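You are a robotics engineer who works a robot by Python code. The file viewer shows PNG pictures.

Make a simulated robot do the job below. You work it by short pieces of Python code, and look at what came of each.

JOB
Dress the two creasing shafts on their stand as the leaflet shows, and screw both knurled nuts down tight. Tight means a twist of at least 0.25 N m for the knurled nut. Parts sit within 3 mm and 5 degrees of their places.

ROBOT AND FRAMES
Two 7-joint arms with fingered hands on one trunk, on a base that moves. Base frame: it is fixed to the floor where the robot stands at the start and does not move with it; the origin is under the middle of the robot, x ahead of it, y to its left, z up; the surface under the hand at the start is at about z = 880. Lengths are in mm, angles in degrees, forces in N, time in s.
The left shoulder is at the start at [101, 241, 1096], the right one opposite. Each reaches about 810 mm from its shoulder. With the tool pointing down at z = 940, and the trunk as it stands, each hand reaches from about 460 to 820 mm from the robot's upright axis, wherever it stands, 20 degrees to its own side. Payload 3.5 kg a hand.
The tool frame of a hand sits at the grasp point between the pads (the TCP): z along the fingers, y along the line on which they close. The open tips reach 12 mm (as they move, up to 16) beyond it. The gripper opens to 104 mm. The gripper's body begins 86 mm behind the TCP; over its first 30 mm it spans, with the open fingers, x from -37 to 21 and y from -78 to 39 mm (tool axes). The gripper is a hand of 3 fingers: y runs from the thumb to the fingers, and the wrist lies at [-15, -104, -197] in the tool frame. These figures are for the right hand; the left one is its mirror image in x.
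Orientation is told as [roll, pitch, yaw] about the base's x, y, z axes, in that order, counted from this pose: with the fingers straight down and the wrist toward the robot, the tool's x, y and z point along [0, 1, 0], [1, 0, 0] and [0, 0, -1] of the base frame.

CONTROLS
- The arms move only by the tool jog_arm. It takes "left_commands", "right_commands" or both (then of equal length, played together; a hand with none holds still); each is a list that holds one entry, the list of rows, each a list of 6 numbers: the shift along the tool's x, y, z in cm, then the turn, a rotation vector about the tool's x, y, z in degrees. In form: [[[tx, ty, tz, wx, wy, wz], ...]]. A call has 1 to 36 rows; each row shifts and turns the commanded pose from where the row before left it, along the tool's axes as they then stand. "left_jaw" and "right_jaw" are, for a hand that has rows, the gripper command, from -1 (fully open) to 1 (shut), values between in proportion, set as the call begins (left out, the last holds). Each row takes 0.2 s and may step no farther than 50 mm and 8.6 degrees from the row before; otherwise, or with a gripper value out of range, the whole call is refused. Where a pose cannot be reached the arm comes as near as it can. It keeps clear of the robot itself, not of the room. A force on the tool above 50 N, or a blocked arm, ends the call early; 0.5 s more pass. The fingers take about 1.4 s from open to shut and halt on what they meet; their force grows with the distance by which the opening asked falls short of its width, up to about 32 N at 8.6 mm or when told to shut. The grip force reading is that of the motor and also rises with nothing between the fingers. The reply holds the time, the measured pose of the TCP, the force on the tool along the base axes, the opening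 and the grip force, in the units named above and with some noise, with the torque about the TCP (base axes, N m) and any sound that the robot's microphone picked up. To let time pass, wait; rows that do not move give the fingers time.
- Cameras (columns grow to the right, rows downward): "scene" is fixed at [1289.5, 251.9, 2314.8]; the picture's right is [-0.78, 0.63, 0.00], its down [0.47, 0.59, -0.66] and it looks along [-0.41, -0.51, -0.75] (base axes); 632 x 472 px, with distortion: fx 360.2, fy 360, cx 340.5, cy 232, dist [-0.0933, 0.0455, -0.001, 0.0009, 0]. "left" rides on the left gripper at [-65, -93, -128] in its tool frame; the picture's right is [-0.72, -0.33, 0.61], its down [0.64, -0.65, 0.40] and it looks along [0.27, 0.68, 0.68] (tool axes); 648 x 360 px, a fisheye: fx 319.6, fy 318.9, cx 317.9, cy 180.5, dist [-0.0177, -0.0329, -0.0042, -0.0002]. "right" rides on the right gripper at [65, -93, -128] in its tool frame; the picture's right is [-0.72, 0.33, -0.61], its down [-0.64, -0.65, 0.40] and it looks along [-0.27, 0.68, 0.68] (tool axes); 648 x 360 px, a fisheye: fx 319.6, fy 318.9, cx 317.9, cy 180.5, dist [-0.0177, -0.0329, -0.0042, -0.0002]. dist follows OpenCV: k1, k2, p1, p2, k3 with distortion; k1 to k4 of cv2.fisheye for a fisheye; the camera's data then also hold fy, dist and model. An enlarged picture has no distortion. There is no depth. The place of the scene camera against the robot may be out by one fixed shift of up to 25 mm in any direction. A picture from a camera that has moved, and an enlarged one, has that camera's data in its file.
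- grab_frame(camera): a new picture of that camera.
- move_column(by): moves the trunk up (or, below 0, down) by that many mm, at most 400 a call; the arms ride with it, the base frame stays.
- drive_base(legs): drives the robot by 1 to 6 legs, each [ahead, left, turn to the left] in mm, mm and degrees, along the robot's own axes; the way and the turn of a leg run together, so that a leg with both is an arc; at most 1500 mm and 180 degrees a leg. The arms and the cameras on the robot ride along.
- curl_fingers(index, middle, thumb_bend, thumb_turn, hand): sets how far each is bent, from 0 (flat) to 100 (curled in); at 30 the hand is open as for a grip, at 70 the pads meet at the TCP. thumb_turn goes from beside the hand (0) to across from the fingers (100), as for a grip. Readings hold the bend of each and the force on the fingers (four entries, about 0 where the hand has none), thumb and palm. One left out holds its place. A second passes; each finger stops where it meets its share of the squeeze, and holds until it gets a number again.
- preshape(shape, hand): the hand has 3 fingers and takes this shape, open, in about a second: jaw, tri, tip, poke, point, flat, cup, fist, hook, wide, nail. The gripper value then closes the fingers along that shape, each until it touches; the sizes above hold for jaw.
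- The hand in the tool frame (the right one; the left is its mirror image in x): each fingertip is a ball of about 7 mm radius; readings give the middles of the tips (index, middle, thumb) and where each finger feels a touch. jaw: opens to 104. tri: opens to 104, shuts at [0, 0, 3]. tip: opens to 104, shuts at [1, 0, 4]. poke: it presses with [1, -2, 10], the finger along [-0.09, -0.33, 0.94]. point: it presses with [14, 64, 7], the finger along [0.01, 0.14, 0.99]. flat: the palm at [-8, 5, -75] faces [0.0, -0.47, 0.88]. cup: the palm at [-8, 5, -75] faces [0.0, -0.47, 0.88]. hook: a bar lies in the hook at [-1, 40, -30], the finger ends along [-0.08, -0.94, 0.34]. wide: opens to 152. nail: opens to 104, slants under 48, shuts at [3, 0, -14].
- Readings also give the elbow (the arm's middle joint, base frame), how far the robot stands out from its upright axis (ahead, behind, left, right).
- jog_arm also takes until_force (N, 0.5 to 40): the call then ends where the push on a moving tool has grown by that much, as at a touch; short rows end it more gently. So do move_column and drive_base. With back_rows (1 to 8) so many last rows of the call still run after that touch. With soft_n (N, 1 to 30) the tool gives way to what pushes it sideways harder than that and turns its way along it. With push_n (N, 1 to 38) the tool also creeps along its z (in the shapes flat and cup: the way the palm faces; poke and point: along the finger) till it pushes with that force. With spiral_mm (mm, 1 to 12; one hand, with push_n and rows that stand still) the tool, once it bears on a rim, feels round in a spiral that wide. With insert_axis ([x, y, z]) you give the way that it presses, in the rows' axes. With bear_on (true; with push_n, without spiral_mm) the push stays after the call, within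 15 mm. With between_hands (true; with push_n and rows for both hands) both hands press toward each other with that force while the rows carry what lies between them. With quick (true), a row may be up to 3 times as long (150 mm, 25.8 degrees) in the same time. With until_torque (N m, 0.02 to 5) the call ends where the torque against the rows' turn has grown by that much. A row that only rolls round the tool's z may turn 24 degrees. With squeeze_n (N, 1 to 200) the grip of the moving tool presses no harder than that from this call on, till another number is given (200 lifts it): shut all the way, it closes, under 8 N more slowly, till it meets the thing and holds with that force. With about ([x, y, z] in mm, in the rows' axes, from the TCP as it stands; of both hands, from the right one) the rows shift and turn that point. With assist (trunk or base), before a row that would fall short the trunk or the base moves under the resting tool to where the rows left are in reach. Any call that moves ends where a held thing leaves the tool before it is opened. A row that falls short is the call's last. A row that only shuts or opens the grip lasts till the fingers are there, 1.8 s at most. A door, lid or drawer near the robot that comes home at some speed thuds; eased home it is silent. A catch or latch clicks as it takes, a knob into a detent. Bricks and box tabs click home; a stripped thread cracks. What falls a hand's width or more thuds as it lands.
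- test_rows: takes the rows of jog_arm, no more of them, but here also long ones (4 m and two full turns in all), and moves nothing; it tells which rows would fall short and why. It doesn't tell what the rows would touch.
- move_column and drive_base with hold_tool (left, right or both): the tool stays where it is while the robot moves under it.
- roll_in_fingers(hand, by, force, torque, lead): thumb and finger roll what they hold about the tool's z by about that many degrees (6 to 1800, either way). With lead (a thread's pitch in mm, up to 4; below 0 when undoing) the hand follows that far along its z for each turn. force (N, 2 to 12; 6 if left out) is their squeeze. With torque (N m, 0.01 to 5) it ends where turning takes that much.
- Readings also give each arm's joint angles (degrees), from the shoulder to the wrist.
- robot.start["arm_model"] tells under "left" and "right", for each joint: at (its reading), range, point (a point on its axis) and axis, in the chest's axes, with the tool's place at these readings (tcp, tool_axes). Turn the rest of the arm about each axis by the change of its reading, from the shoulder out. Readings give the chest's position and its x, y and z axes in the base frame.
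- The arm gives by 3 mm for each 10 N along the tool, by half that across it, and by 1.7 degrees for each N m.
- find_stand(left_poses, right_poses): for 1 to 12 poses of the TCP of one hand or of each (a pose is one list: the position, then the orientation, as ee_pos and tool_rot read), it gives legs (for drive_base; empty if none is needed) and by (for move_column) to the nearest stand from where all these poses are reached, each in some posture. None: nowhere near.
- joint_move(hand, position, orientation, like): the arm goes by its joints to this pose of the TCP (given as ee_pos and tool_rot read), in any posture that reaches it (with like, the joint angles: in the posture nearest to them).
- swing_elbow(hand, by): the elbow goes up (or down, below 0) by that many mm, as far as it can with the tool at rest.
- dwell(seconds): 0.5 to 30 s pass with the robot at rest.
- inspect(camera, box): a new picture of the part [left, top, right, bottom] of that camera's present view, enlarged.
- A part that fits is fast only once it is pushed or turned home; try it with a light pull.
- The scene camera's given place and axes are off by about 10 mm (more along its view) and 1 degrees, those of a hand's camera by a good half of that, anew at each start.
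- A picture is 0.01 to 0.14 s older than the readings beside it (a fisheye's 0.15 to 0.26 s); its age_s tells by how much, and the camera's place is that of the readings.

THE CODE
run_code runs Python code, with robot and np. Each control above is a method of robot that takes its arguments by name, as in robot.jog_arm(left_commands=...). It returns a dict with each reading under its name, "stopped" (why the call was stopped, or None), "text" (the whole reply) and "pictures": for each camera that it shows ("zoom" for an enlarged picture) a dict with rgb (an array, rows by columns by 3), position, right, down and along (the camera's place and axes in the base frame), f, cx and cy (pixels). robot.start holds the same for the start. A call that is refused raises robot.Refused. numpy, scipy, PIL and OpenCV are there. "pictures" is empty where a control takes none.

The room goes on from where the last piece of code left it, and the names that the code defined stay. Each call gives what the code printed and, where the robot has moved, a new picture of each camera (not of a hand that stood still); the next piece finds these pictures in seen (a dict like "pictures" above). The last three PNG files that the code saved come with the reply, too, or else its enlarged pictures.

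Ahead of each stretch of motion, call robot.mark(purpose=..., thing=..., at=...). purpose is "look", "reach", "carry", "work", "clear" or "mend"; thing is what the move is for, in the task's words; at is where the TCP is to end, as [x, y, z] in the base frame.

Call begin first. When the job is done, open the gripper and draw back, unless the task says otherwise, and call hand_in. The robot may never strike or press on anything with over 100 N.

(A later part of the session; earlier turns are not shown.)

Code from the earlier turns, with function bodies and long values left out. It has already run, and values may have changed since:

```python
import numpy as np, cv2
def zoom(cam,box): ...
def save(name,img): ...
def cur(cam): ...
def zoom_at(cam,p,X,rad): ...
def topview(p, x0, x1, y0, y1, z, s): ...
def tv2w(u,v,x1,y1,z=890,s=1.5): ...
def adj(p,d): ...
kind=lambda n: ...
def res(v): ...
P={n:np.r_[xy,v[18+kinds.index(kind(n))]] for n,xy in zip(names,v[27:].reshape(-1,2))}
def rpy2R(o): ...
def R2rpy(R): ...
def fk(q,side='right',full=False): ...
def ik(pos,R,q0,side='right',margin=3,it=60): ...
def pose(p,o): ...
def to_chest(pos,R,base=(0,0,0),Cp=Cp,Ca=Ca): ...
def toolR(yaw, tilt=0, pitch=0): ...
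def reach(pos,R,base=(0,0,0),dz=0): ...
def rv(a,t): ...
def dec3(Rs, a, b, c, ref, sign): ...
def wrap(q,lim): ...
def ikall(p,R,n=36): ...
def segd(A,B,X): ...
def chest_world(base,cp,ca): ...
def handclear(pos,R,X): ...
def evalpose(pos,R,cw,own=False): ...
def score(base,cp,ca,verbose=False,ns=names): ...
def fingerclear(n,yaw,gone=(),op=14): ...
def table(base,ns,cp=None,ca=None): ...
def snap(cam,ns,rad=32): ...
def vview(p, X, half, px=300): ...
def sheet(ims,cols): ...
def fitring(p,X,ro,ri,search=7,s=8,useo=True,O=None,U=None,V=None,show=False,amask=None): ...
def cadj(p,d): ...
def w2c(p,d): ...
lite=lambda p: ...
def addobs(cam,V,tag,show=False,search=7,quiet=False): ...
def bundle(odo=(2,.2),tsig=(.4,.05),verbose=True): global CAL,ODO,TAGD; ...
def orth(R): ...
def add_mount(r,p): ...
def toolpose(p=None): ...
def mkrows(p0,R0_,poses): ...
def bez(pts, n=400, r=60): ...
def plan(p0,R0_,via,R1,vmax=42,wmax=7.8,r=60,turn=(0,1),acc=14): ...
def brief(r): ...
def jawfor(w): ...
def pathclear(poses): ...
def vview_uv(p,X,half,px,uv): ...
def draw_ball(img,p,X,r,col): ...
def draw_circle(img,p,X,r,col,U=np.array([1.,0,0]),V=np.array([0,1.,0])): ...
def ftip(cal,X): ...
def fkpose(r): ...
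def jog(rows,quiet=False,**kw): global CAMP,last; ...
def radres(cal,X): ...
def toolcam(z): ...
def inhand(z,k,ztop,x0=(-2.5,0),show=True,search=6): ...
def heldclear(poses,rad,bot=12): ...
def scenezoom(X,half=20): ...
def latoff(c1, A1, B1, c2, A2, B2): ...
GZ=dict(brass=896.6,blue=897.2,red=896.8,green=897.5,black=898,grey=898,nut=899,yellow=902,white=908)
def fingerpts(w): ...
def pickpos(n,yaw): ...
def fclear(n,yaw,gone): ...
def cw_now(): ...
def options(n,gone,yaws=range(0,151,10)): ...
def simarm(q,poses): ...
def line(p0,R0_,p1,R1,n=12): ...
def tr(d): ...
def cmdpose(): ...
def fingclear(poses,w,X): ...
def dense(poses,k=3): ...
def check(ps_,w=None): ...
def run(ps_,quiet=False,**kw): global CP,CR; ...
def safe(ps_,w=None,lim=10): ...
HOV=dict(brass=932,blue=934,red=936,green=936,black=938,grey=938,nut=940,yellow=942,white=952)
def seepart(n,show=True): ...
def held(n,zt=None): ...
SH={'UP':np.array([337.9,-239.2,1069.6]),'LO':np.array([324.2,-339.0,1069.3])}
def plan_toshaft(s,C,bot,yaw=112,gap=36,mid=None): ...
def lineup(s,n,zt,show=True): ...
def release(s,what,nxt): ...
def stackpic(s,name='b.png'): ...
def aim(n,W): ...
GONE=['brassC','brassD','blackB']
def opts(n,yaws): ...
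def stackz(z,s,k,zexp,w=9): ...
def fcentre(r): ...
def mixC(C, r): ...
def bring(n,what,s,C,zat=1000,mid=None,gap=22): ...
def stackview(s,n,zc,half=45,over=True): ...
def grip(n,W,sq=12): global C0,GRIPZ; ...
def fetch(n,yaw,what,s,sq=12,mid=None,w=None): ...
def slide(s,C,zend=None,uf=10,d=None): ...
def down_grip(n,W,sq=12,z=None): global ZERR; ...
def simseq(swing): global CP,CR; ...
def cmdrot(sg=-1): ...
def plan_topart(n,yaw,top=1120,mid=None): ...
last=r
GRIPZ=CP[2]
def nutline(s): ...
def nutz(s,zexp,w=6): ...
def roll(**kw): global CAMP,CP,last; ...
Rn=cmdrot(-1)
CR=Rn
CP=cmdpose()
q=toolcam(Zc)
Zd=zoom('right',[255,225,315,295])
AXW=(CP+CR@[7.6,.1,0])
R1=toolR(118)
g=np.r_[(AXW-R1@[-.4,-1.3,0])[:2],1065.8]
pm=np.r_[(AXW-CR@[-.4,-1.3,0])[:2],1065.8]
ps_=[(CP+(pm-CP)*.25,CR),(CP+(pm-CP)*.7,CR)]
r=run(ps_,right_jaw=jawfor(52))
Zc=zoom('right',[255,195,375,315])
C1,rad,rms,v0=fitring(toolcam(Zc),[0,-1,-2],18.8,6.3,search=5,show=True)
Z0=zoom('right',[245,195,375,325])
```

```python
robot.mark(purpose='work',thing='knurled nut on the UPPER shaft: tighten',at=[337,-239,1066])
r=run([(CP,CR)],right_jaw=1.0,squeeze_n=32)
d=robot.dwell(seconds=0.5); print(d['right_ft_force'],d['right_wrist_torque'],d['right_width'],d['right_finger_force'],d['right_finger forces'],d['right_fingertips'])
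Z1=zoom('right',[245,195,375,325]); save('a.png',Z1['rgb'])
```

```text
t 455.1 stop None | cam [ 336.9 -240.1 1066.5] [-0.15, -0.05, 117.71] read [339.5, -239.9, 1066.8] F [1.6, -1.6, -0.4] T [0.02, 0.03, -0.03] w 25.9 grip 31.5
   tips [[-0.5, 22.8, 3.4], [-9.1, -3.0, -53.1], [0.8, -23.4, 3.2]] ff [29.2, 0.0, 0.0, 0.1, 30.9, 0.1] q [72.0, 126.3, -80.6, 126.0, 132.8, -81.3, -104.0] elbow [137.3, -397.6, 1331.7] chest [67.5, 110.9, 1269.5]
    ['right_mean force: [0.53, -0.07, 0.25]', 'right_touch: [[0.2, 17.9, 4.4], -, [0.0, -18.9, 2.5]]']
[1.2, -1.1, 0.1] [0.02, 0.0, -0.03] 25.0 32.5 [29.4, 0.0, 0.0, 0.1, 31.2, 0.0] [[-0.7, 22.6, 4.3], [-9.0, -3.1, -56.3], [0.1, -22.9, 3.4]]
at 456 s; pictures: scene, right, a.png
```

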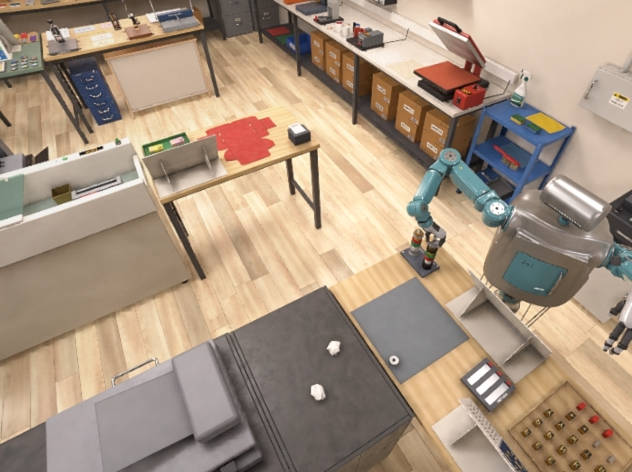

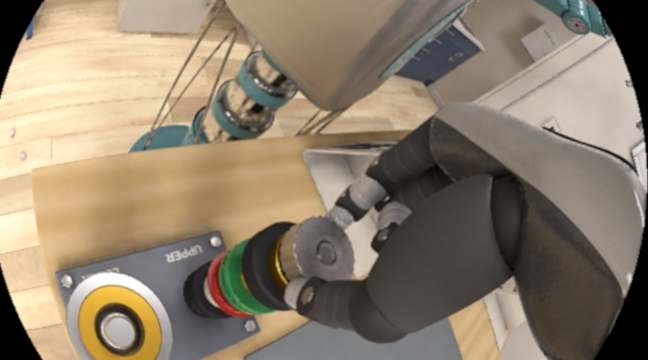

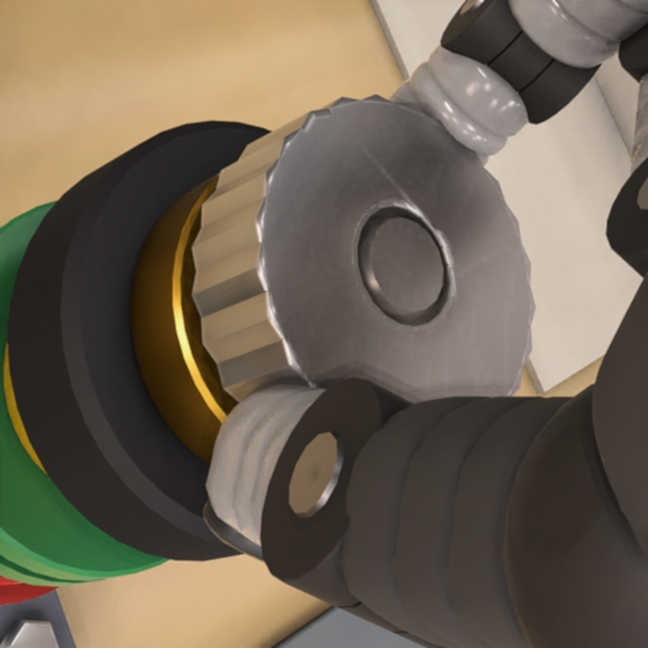

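```python
rows=[[0,0,0,0,0,1.5]]*24
r=jog(rows,until_torque=0.35,about=[0,-0.5,0])
d=robot.dwell(seconds=0.5); print(d['right_tool_rot'],d['right_ft_force'],d['right_wrist_torque'],d['right_width'],d['right_finger_force'],d['right_finger forces'],d['right_fingertips'])
Z2=zoom('right',[245,195,375,325]); save('a.png',Z2['rgb'])
```

```text
t 459.6 stop stopped in row 12 (right hand): the torque grew by the amount asked; the commanded pose is now the measured one | cam [ 335.7 -238.7 1067. ] [0.1, -0.1, 102.27] read [336.5, -238.8, 1065.8] F [0.9, -0.6, 1.1] T [-0.02, -0.02, 0.38] w 24.3 grip 32.0
   tips [[1.9, 19.5, 4.0], [-8.8, -2.2, -58.6], [-3.5, -24.5, 2.7]] ff [31.8, 0.0, 0.0, 0.0, 32.6, 0.0] q [72.2, 131.9, -82.9, 128.0, 134.6, -73.4, -95.9] elbow [109.2, -390.4, 1341.8] chest [67.5, 111.1, 1269.5]
    ['right_touch: [[2.2, 17.1, 3.7], -, [-2.6, -20.0, 3.6]]', 'stopped in row 12 (right hand): the torque grew by the amount asked; the commanded pose is now the measured one']
[0.1, 0.0, 102.3] [1.7, 0.3, 1.4] [-0.01, 0.01, 0.4] 24.3 31.8 [32.3, 0.1, 0.0, 0.1, 33.2, 0.1] [[1.0, 20.2, 3.7], [-8.8, -2.2, -58.6], [-2.5, -23.8, 2.8]]
at 460 s; pictures: scene, right, a.png
```

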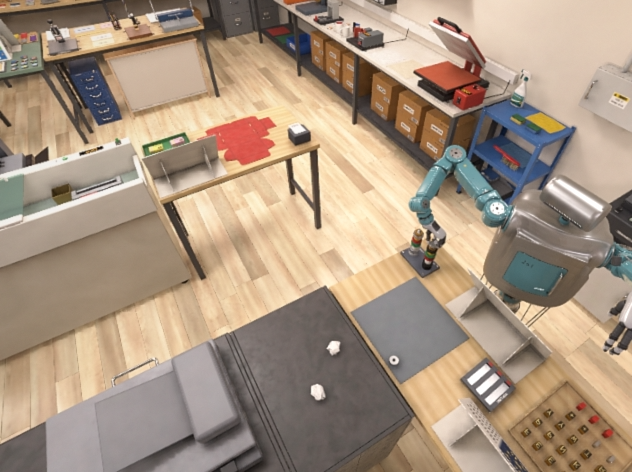

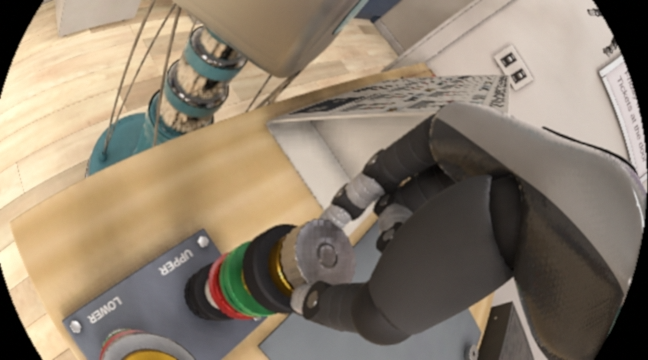

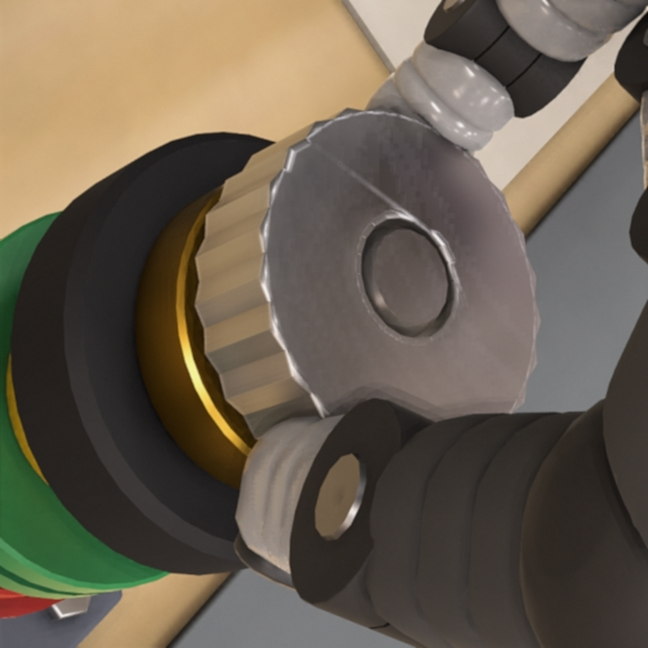

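```python
CR=cmdrot(-1); CP=cmdpose(); print(CP.round(1),R2rpy(CR).round(2))
print(P['nutA'],GZ,HOV,GRIPZ,GONE)
opts('nutA',[10,25,40,55])
z=scenezoom(P['nutA'],24); save('a.png',z['rgb'])
```

```text
[ 336.8 -238.1 1065.4] [  0.11  -0.02 101.65]
[786.89902917  -4.71905873 902.34961822] {'brass': 896.6, 'blue': 897.4, 'red': 897.3, 'green': 897.5, 'black': 898, 'grey': 898, 'nut': 899, 'yellow': 900.5, 'white': 908} {'brass': 932, 'blue': 934, 'red': 936, 'green': 936, 'black': 938, 'grey': 938, 'nut': 940, 'yellow': 942, 'white': 952} 898.8 ['brassC', 'brassD', 'blackB', 'greyB', 'whiteB', 'whiteA', 'redB', 'greenB', 'blueB', 'blueA', 'greenA', 'redA', 'yellowB', 'yellowA', 'blackA', 'greyA', 'brassA', 'brassB', 'nutB']
nutA 10 f 99 rows 22 leaf 58 shaft 76 err 0 q [64.0, 36.0, -61.0, 53.0, 46.0, -49.0, 32.0] [ 446. -166. 1146.]
nutA 25 f 99 rows 21 leaf 61 shaft 80 err 0 q [65.0, 37.0, -61.0, 48.0, 63.0, -44.0, 6.0] [ 447. -169. 1151.]
nutA 40 f 99 rows 20 leaf 52 shaft 84 err 0 q [67.0, 34.0, -59.0, 37.0, 81.0, -46.0, -27.0] [ 453. -153. 1157.]
nutA 55 f 99 rows 20 leaf 25 shaft 86 err 6 q [75.0, 22.0, -55.0, 6.0, 96.0, -54.0, -67.0] [ 466.  -87. 1185.]
at 460 s; pictures: scene, a.png
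```

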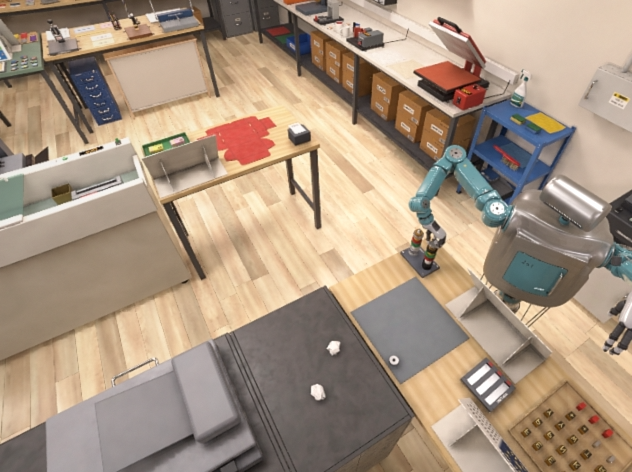

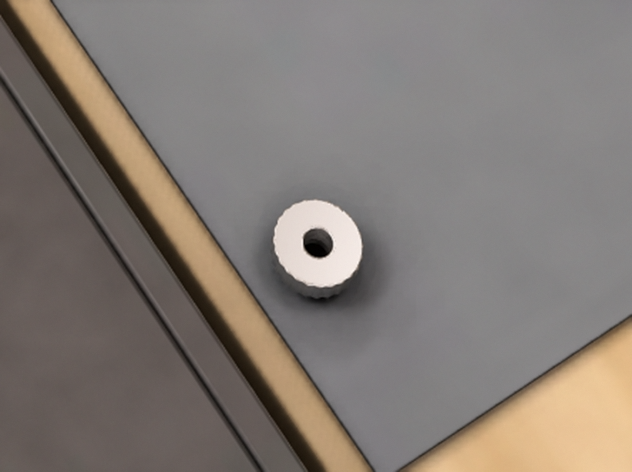

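```python
release('UP','knurled nut on the UPPER shaft',52)
print(last['right_width'])
yaw=25
g=np.r_[P['nutA'][:2]+[1,1]-(toolR(yaw)@[0,-1,0])[:2],GRIPZ]; h=np.r_[g[:2],HOV['nut']]
d=h[:2]-CP[:2]; L=np.linalg.norm(d); top=1120
via=[np.r_[CP[:2],top],np.r_[CP[:2]+d/L*min(95,L*.55),top],h+[0,0,45],h]
ps_=plan(CP,CR,via,toolR(yaw),r=[30,80,45],turn=(.22,.9))
assert last['right_width']>46
safe(ps_)
print([p.round().tolist() for p,R in ps_[:7]])
```

```text
t 461.6 stop None | cam [ 336.  -239.8 1067.9] [0.12, -0.08, 101.4] read [336.1, -238.8, 1065.6] F [1.1, 0.2, -0.1] T [-0.01, 0.0, 0.01] w 53.5 grip 0.0
   tips [[0.9, 33.1, 3.3], [-9.0, -4.1, -47.6], [0.2, -36.1, 3.0]] ff [0.1, 0.0, 0.0, 0.0, 0.0, 0.1] q [72.2, 132.2, -83.1, 128.0, 134.6, -73.0, -95.6] elbow [110.2, -394.0, 1343.1] chest [67.3, 111.1, 1269.5]
    ['right_mean force: [0.31, -0.05, 0.16]']
53.5
{'n': 19, 'arm_leaf': 74, 'arm_shaft': 81, 'ikerr': 0, 'jm': 13, 'hand_leaf': 100, 'fing_shaft': 12} [ 450. -182. 1167.] every row is in reach
[[337.0, -238.0, 1079.0], [339.0, -237.0, 1105.0], [369.0, -222.0, 1120.0], [404.0, -203.0, 1118.0], [438.0, -185.0, 1111.0], [472.0, -168.0, 1101.0], [505.0, -151.0, 1089.0]]
at 462 s; pictures: scene, right
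```

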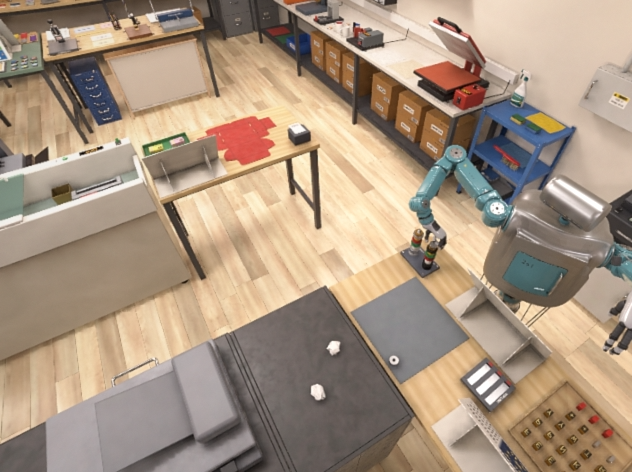

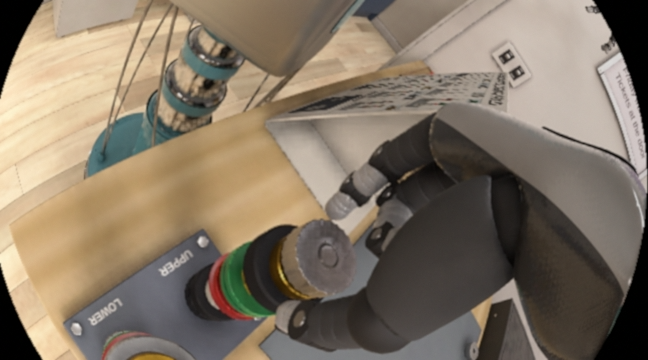

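```python
robot.mark(purpose='reach',thing='knurled nut for the LOWER shaft',at=[round(g[0]),round(g[1]),899])
run(ps_)
W,rad,rms,vis=seepart('nutA'); save('a.png',vis)
```

```text
t 465.8 stop None | cam [785.4  -5.9 940.8] [0.24, -0.04, 24.91] read [786.8, -3.5, 939.6] F [0.7, 0.0, -0.1] T [0.0, 0.01, -0.01] w 53.3 grip 0.1
   tips [[0.9, 33.1, 3.3], [-9.0, -4.1, -47.6], [-0.3, -33.9, 3.4]] ff [0.0, 0.0, 0.0, 0.0, 0.1, 0.0] q [67.3, 39.9, -61.3, 53.8, 62.7, -49.0, 8.2] elbow [450.2, -183.4, 1166.6] chest [67.2, 111.0, 1271.3]
nutA in tool [-0.5 -4.3 38. ] rad [ 6.41 18.22] 0.1 world [785.2  -5.5] vs map [-1.7 -0.8]
at 466 s; pictures: scene, right, a.png
```

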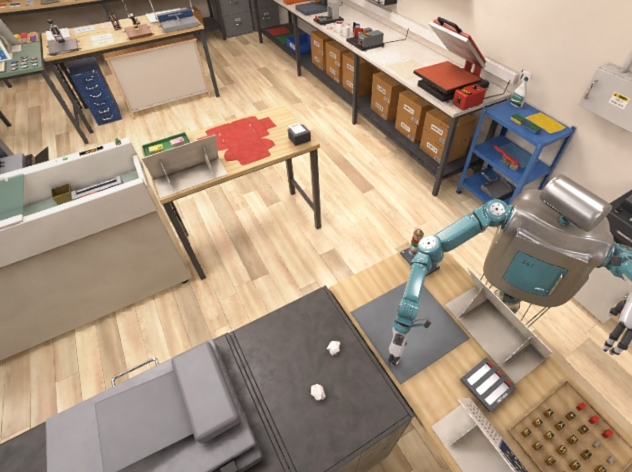

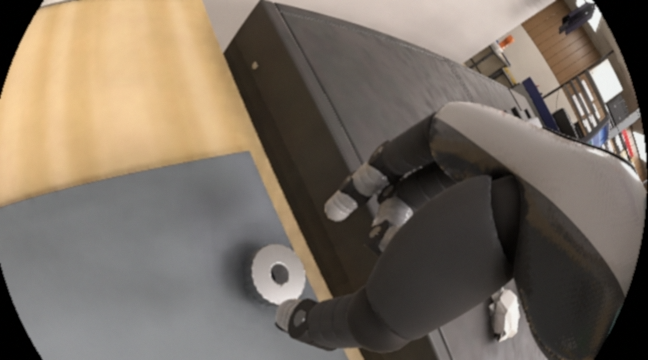

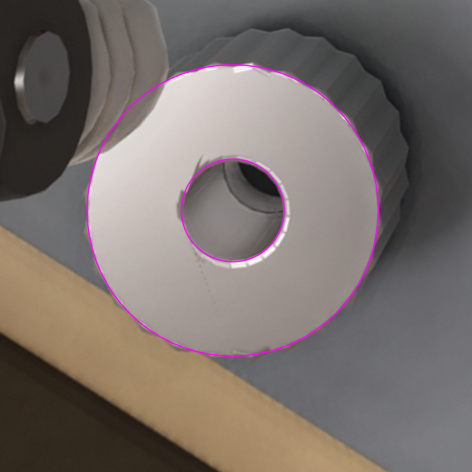

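```python
A=aim('nutA',W); g=np.r_[A[:2]-(CR@[0,-1,0])[:2],GRIPZ]; print(g)
p0=CP.copy()
ps_=[(p0+(g-p0)*np.array([a,a,b]),CR) for a,b in ((.6,.3),(1,.65),(1,.9),(1,1))]
run(ps_)
Zc=zoom('right',[245,195,375,325]); C,rad,rms,vis=inhand(Zc,'nut',GRIPZ-902,(0,-1)); print(C.round(2),rad.round(2),rms); save('a.png',vis)
```

```text
[787.68116287  -4.45167622 898.8       ]
t 466.9 stop None | cam [785.7  -8.1 899.4] [0.22, -0.11, 24.93] read [787.3, -5.1, 898.3] F [0.1, -0.6, 0.9] T [-0.02, 0.02, 0.01] w 53.3 grip 0.1
   tips [[0.9, 33.1, 3.3], [-9.0, -4.1, -47.6], [-0.3, -33.9, 3.4]] ff [0.0, 0.0, 0.1, 0.1, 0.0, 0.1] q [64.3, 36.8, -60.9, 47.5, 63.2, -43.9, 4.6] elbow [443.8, -168.1, 1150.8] chest [67.2, 111.1, 1271.3]
[ 0.6 -3.1 -3.2] [ 6.44 18.28] 0.09023087900287274
at 467 s; pictures: scene, right, a.png
```

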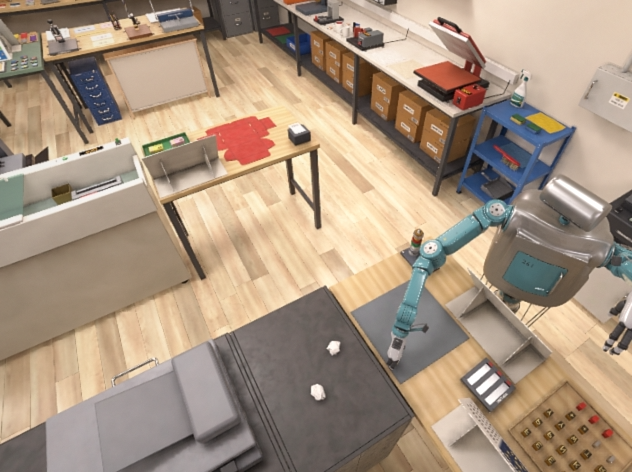

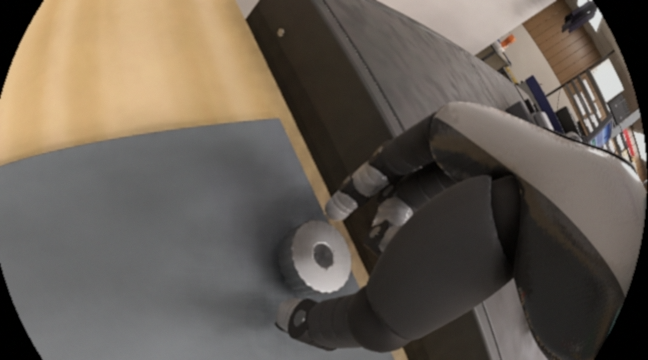

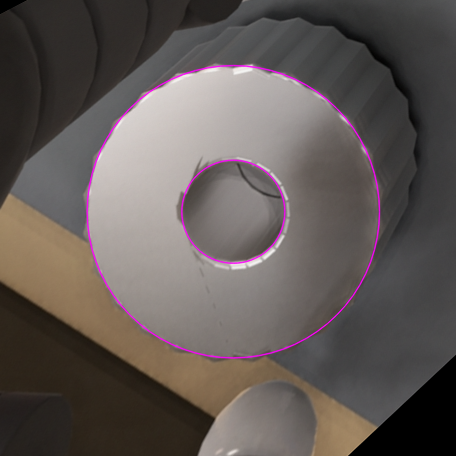

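```python
g2=CP+CR@[0,-1,0]
run([(g2,CR)],right_jaw=1.0,squeeze_n=12)
if last['right_finger_force']<8: run([(CP,CR)],right_jaw=1.0)
Zc=zoom('right',[245,195,375,325]); C,rad,rms,vis=inhand(Zc,'nut',GRIPZ-902,(0,-1)); print(C.round(2),rad.round(2),rms); save('a.png',vis)
```

```text
t 468.3 stop None | cam [787.1  -6.5 899.6] [0.23, -0.2, 24.97] read [786.8, -5.6, 898.2] F [1.0, -0.4, 0.0] T [0.01, -0.05, -0.03] w 30.7 grip 12.2
   tips [[0.2, 21.4, 3.7], [-8.2, -4.0, -49.6], [-0.5, -25.1, 2.8]] ff [10.9, 0.0, 0.0, 0.0, 10.3, 0.0] q [64.1, 37.1, -60.9, 48.1, 63.1, -43.9, 4.9] elbow [445.8, -172.2, 1150.2] chest [67.4, 111.1, 1271.3]
    ['right_touch: [[-0.8, 17.0, 4.0], -, [-0.8, -20.4, 3.3]]']
[-0.95  0.16 -3.2 ] [ 6.66 19.  ] 0.09306845903871697
at 468 s; pictures: scene, right, a.png
```

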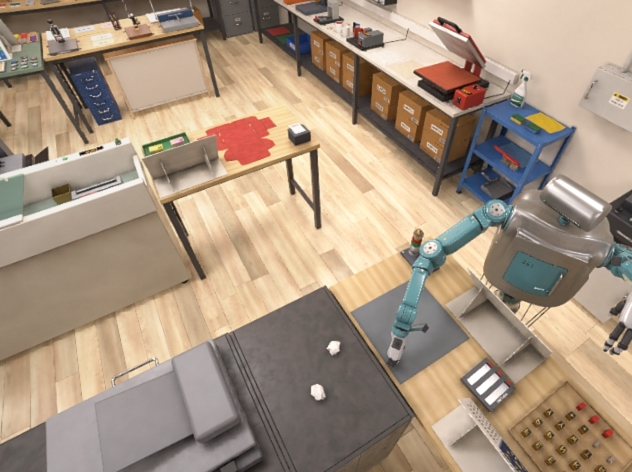

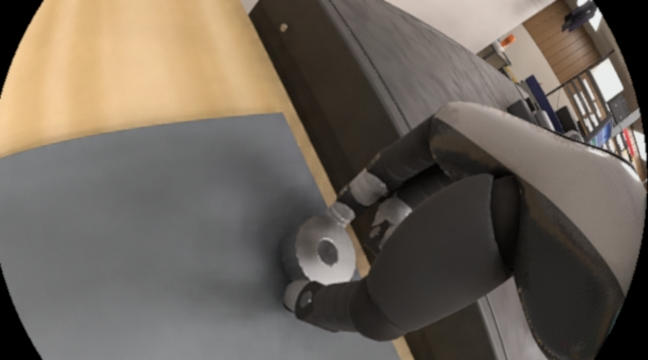

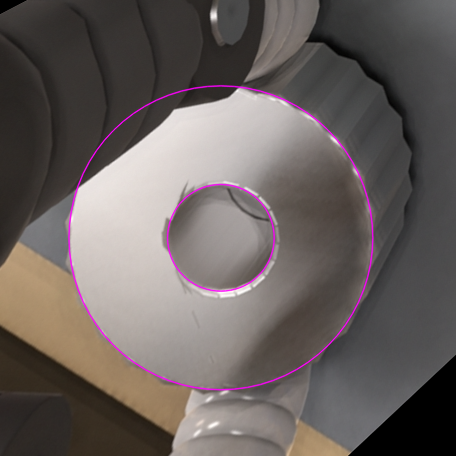

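```python
zs=scenezoom(P['nutA'],14)
save('a.png',Zc['rgb']); save('b.png',zs['rgb'])
Zd=zoom('right',[245,195,375,325]); C,rad,rms,vis=inhand(Zd,'nut',GRIPZ-902,(0,-1)); print(C.round(2),rad.round(2),rms)
```

```text
[-0.95  0.17 -3.2 ] [ 6.67 18.99] 0.09526974991545689
at 468 s; pictures: a.png, b.png
```

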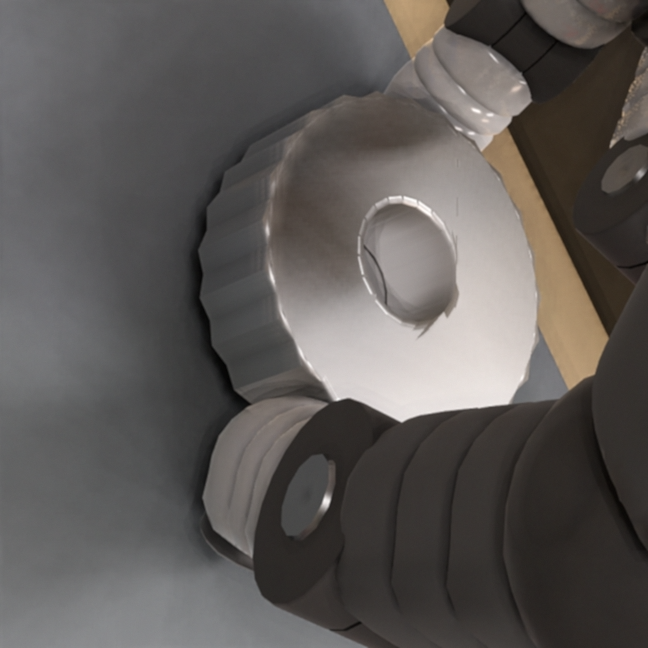

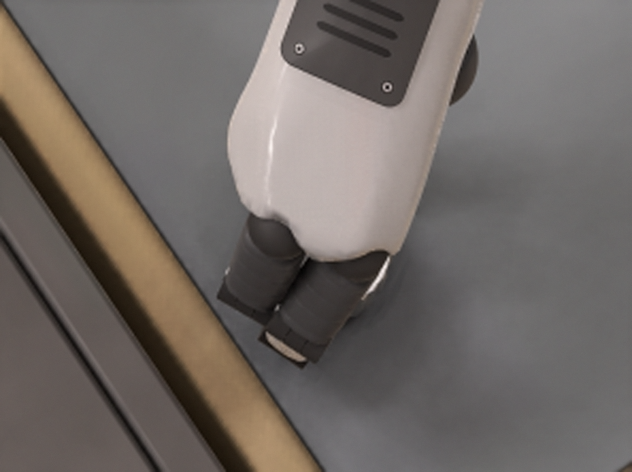

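```python
o=[]
for nm,Z in (('Z0',Z0),('Z1',Z1),('Z2',Z2),('now',Zd)):
    C_,rad,rms,vis=inhand(Z,'nut',-3.2,(0,-1)); print(nm,C_.round(2),rad.round(2),round(rms,2)); o.append(cv2.resize(vis,(450,450)))
save('a.png',sheet(o,2))
yaw=115; R1=toolR(yaw); Cn=np.array([-0.6,-0.6,0])
bot=902-GRIPZ; bot=18-bot   # TCP to nut underside
print('bot',bot)
ps_=plan_toshaft('LO',Cn,bot,yaw=yaw,gap=20)
safe(ps_); print('held',heldclear(ps_[:-6],19,bot)); print([p.round().tolist() for p,R in ps_])
```

```text
Z0 [-0.99 -0.36 -3.2 ] [ 6.46 19.13] 0.13
Z1 [-0.44 -0.61 -3.2 ] [ 6.42 19.1 ] 0.11
Z2 [-1.44 -1.5  -3.2 ] [ 6.44 18.94] 0.13
now [-0.95  0.17 -3.2 ] [ 6.67 18.99] 0.1
bot 14.799999999999955
{'n': 21, 'arm_leaf': 67, 'arm_shaft': 75, 'ikerr': 0, 'jm': 13, 'hand_leaf': 157, 'fing_shaft': 18} [ 113. -385. 1367.] every row is in reach
held 62.49773737159838
[[787.0, -5.0, 910.0], [786.0, -6.0, 933.0], [773.0, -15.0, 963.0], [746.0, -34.0, 982.0], [717.0, -55.0, 994.0], [688.0, -76.0, 1007.0], [659.0, -97.0, 1020.0], [631.0, -117.0, 1032.0], [605.0, -136.0, 1044.0], [580.0, -154.0, 1055.0], [554.0, -173.0, 1067.0], [528.0, -191.0, 1078.0], [501.0, -211.0, 1090.0], [472.0, -232.0, 1102.0], [442.0, -253.0, 1112.0], [411.0, -276.0, 1118.0], [380.0, -298.0, 1120.0], [354.0, -317.0, 1120.0], [335.0, -331.0, 1118.0], [325.0, -338.0, 1110.0], [324.0, -339.0, 1102.0]]
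at 468 s; pictures: scene, a.png
```

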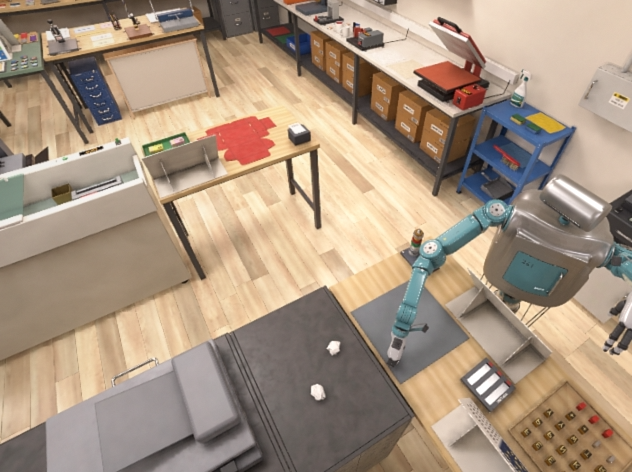

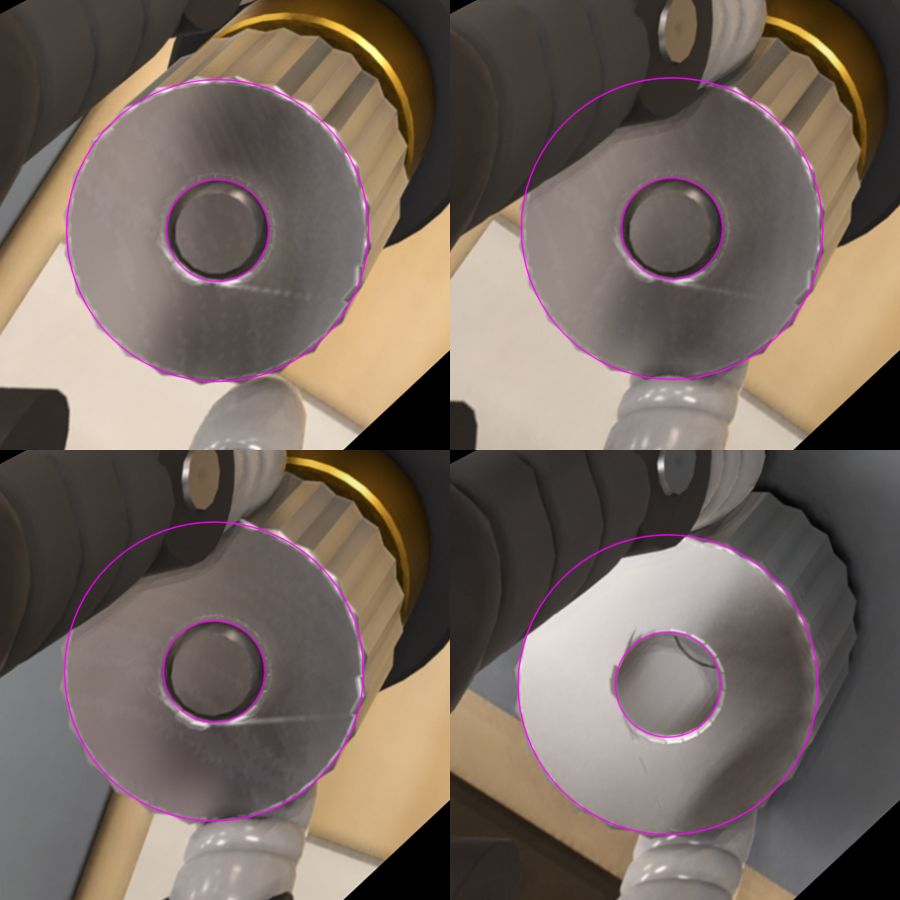

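```python
h=ps_[-1][0]
robot.mark(purpose='carry',thing='knurled nut onto the LOWER shaft',at=[round(h[0]),round(h[1]),1073])
ps2=ps_+[(h-[0,0,dz],R1) for dz in (7,12,15)]
run(ps2)
import time; time.sleep(0.5)
d2,C1=nutline('LO')
```

```text
t 473.5 stop None | cam [ 322.5 -339.6 1088.4] [0.09, -0.21, 115.23] read [324.4, -339.5, 1087.1] F [-0.4, 0.0, -1.5] T [-0.02, -0.02, 0.01] w 29.8 grip 12.1
   tips [[-0.7, 20.3, 3.9], [-7.7, -1.7, -57.7], [-0.5, -25.1, 2.8]] ff [11.3, 0.0, 0.1, 0.0, 11.2, 0.0] q [69.3, 132.5, -81.0, 109.1, 135.4, -93.5, -120.6] elbow [113.9, -389.8, 1350.1] chest [67.0, 111.5, 1270.3]
    ['right_touch: [[0.1, 16.7, 3.9], -, [-1.1, -19.2, 3.0]]']
nut [-1.45 -1.81 -3.2 ] [ 6.36 18.99] washer [-1.83 -0.46 37.3 ] [10.48 17.95] 0.12
direct hand [-0.22  1.39] direct scene [-2.18  0.37] [ 6.17 18.84] across both [-0.15  1.67] [-1.49  0.56]
at 474 s; pictures: scene, right, a.png
```

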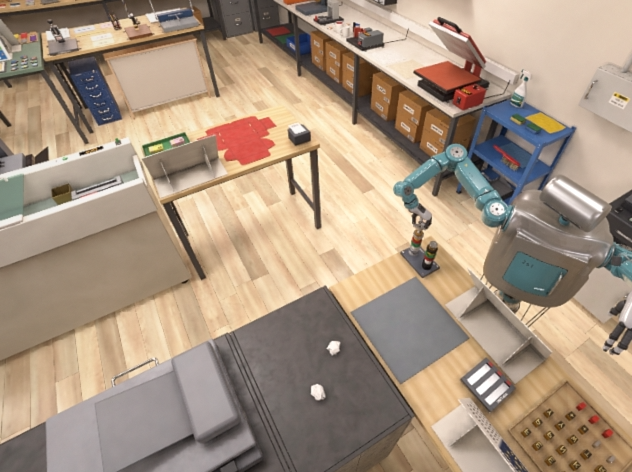

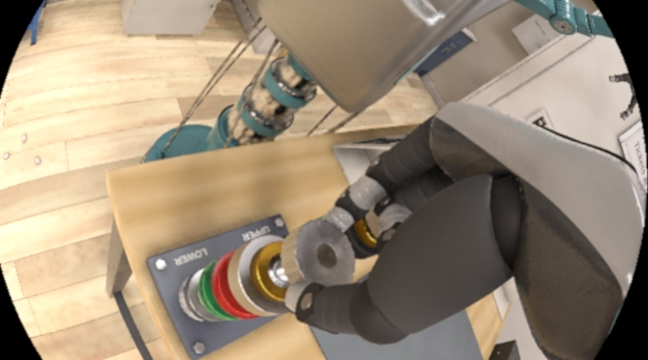

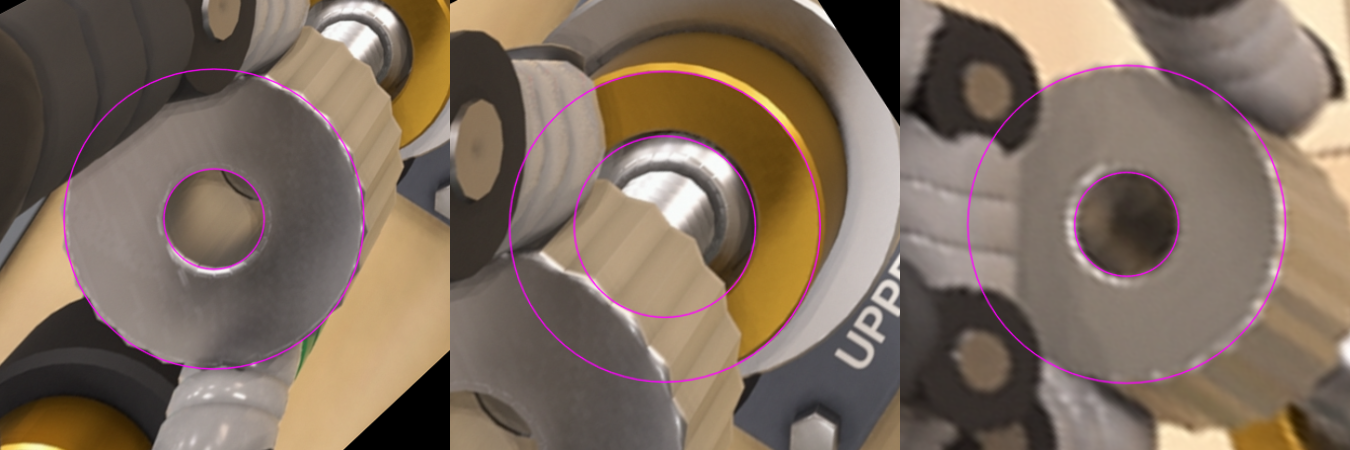

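```python
p0=CP.copy(); dd=np.array([-0.3,1.4,0])
ps_=[(p0+dd*min(1,k/2)-[0,0,k*1.0],CR) for k in range(1,18)]
r=run(ps_,until_force=4); print(CP.round(1))
time.sleep(0.4)
Zc=zoom('right',[245,195,375,325]); C,rad,rms,vis=inhand(Zc,'nut',GRIPZ-902,(0,-1)); print(C.round(2),rad.round(2),rms)
zz,zs_,v=nutz('LO',1076); save('a.png',sheet([cv2.resize(Zc['rgb'],(472,472)),cv2.resize(zs_['rgb'][:,80:552],(472,472))],2))
```

```text
t 477.5 stop stopped in row 17 (right hand): the force on the tool changed by as much as was asked; the commanded pose now lies on the row's line, as far along as the tool got | cam [ 321.3 -338.4 1074.3] [0.08, -0.02, 115.11] read [322.5, -339.0, 1071.1] F [-0.7, -0.9, -0.5] T [-0.01, 0.02, 0.0] w 29.7 grip 12.1
   tips [[-0.7, 20.3, 3.9], [-7.7, -1.7, -57.7], [-0.5, -25.1, 2.8]] ff [11.8, 0.1, 0.0, 0.0, 11.9, 0.0] q [69.8, 131.7, -83.7, 109.5, 134.3, -91.2, -121.3] elbow [113.8, -391.8, 1344.6] chest [66.7, 111.5, 1270.3]
    ['right_touch: [[0.6, 17.2, 3.4], -, [0.1, -20.2, 3.1]]', "stopped in row 17 (right hand): the force on the tool changed by as much as was asked; the commanded pose now lies on the row's line, as far along as the tool got"]
[ 323.5 -337.5 1072. ]
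[-0.97 -1.5  -3.2 ] [ 6.61 19.03] 0.14880878327608826
LO nut top z 1074.72 across -0.13 [ 6.12 18.83] 0.14
at 478 s; pictures: scene, right, a.png
```

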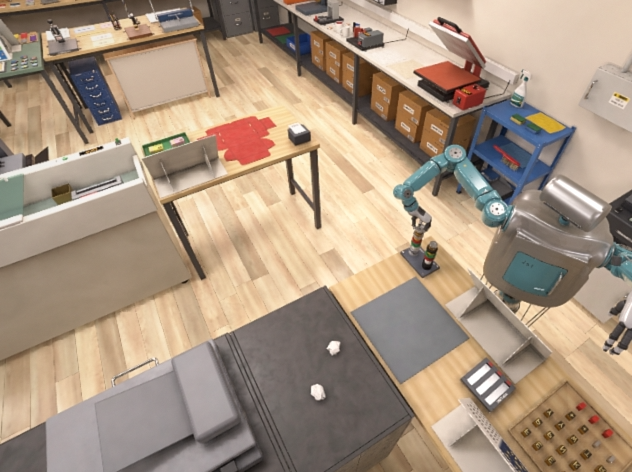

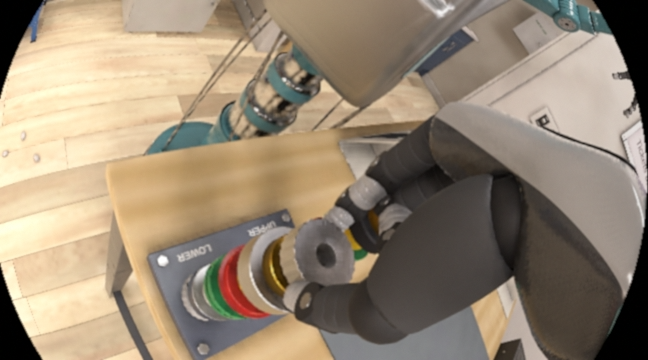

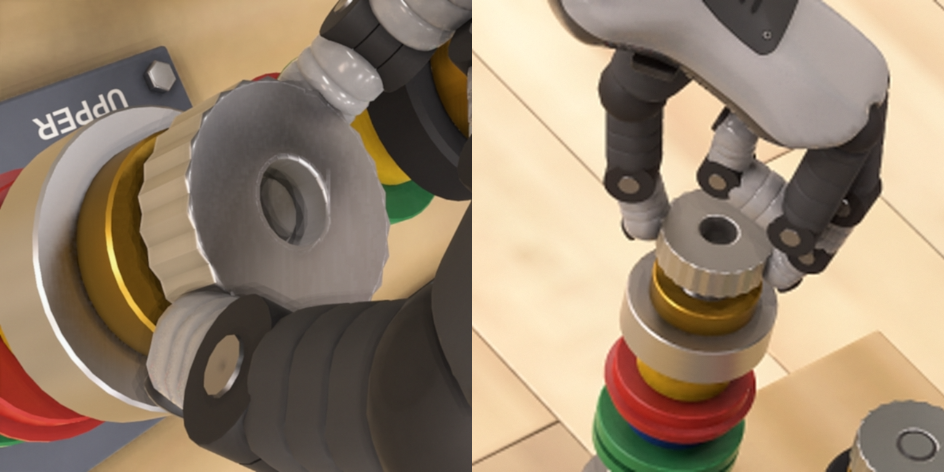

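```python
robot.mark(purpose='work',thing='knurled nut on the LOWER shaft: screw down',at=[324,-338,1066])
r=roll(by=1150,lead=1.75,torque=0.1)
time.sleep(0.4)
Zc=zoom('right',[245,195,375,325]); C,rad,rms,vis=inhand(Zc,'nut',GRIPZ-902,(0,-1)); print(C.round(2),rad.round(2),rms)
zz,zs_,v=nutz('LO',1070); save('a.png',sheet([cv2.resize(Zc['rgb'],(472,472)),cv2.resize(zs_['rgb'][:,80:552],(472,472))],2))
```

```text
['time_s: 532.9', 'right_ee_pos: [324.4, -337.3, 1067.6]', 'right_tool_rot: [0.1, 0.0, 114.9]', 'right_ft_force: [-0.5, -0.4, -0.8]', 'right_wrist_torque: [0.0, 0.02, 0.04]', 'right_width: 38.5', 'right_finger_force: 0.1', 'right_finger forces: [0.0, 0.1, 0.0, 0.1, 0.0, 0.1]', 'right_fingertips: [[-0.2, 25.3, 4.2], [-8.1, -3.3, -50.9], [-0.5, -28.1, 3.2]]', 'right_joint angles: [69.9, 131.3, -84.6, 109.4, 133.9, -90.4, -121.3]', 'right_elbow: [117.3, -391.5, 1344.9]', 'fingers rolled: 1077.0', 'strokes: 28', 'stopped: the twist at the wrist rose to the torque asked for']
cam [ 323.8 -338.1 1068.6] [  0.2  -0.1 114.9]
[ 0.79 -2.14 -3.2 ] [ 6.36 18.94] 0.11637987317955023
LO nut top z 1068.66 across -0.09 [ 6.2  18.73] 0.09
at 533 s; pictures: scene, right, a.png
```

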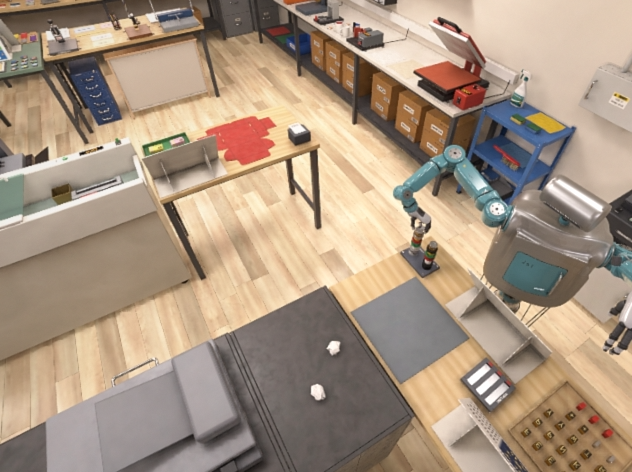

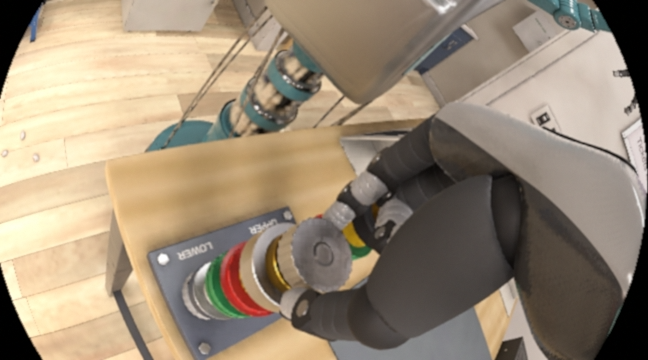

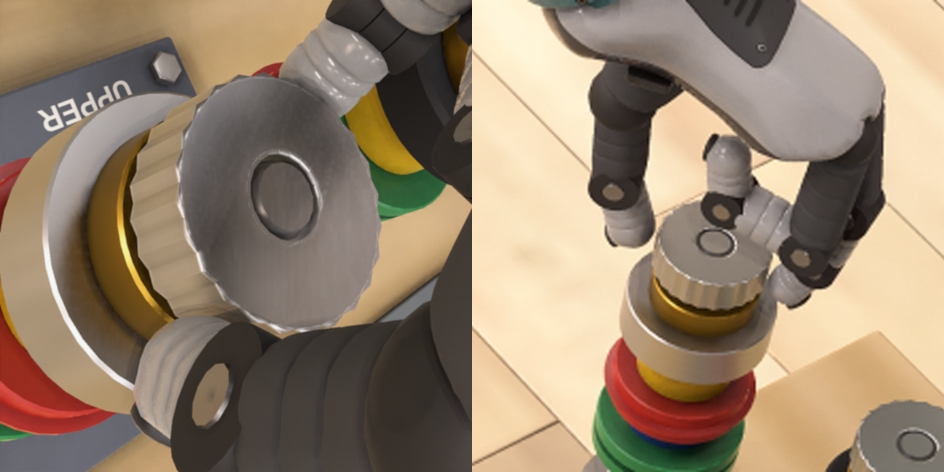

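```python
CR=cmdrot(-1); CP=cmdpose(); print(CP.round(1),R2rpy(CR).round(2))
robot.mark(purpose='work',thing='knurled nut on the LOWER shaft: tighten',at=[round(CP[0]),round(CP[1]),1066])
r=run([(CP+CR@[1.0,-1.0,0.8],CR)],right_jaw=1.0,squeeze_n=32)
print(last['right_ft_force'])
if last['right_finger_force']>25 and np.linalg.norm(last['right_ft_force'])<8:
    rows=[[0,0,0,0,0,1.5]]*30
    r=jog(rows,until_torque=0.35,about=[0,-0.8,0])
    d=robot.dwell(seconds=0.5); print(d['right_tool_rot'],d['right_ft_force'],d['right_wrist_torque'],d['right_width'],d['right_finger_force'],d['right_finger forces'],d['right_fingertips'])
Z2=zoom('right',[245,195,375,325]); save('a.png',Z2['rgb'])
```

```text
[ 323.3 -337.9 1067.2] [  0.     0.   114.98]
t 533.7 stop None | cam [ 323.  -339.3 1068.2] [0.04, -0.02, 115.0] read [324.1, -339.1, 1066.5] F [1.4, 1.4, -0.9] T [0.02, -0.01, 0.03] w 31.9 grip 31.7
   tips [[-0.4, 22.1, 4.6], [-9.0, -3.8, -48.9], [-0.3, -24.2, 2.5]] ff [15.6, 0.1, 0.0, 0.1, 14.8, 0.0] q [69.9, 131.4, -84.8, 109.3, 133.9, -90.4, -121.6] elbow [113.3, -396.2, 1341.9] chest [67.1, 111.8, 1270.3]
    ['right_touch: [[0.1, 18.3, 3.6], -, [0.0, -19.0, 2.8]]']
[1.4, 1.4, -0.9]
t 539.0 stop stopped in row 19 (right hand): the torque grew by the amount asked; the commanded pose is now the measured one | cam [ 323.  -339.9 1066.5] [0.04, 0.25, 90.88] read [324.6, -339.1, 1066.5] F [0.9, 0.1, 0.5] T [0.0, -0.01, 0.41] w 25.8 grip 31.9
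   tips [[-0.3, 20.5, 4.2], [-9.6, -2.3, -58.6], [0.2, -24.5, 2.5]] ff [32.4, 0.1, 0.1, 0.1, 33.4, 0.0] q [71.2, 138.2, -88.3, 111.2, 138.8, -79.3, -107.9] elbow [79.6, -382.0, 1349.9] chest [67.3, 111.5, 1270.3]
    ['right_touch: [[0.7, 18.5, 3.7], -, [0.9, -18.9, 2.6]]', 'stopped in row 19 (right hand): the torque grew by the amount asked; the commanded pose is now the measured one']
[0.0, 0.2, 90.9] [1.0, -0.6, 0.7] [0.02, -0.03, 0.39] 25.3 31.8 [32.3, 0.0, 0.1, 0.0, 33.5, 0.0] [[-0.3, 20.5, 4.2], [-9.6, -2.3, -58.6], [0.2, -24.5, 2.5]]
at 540 s; pictures: scene, right, a.png
```

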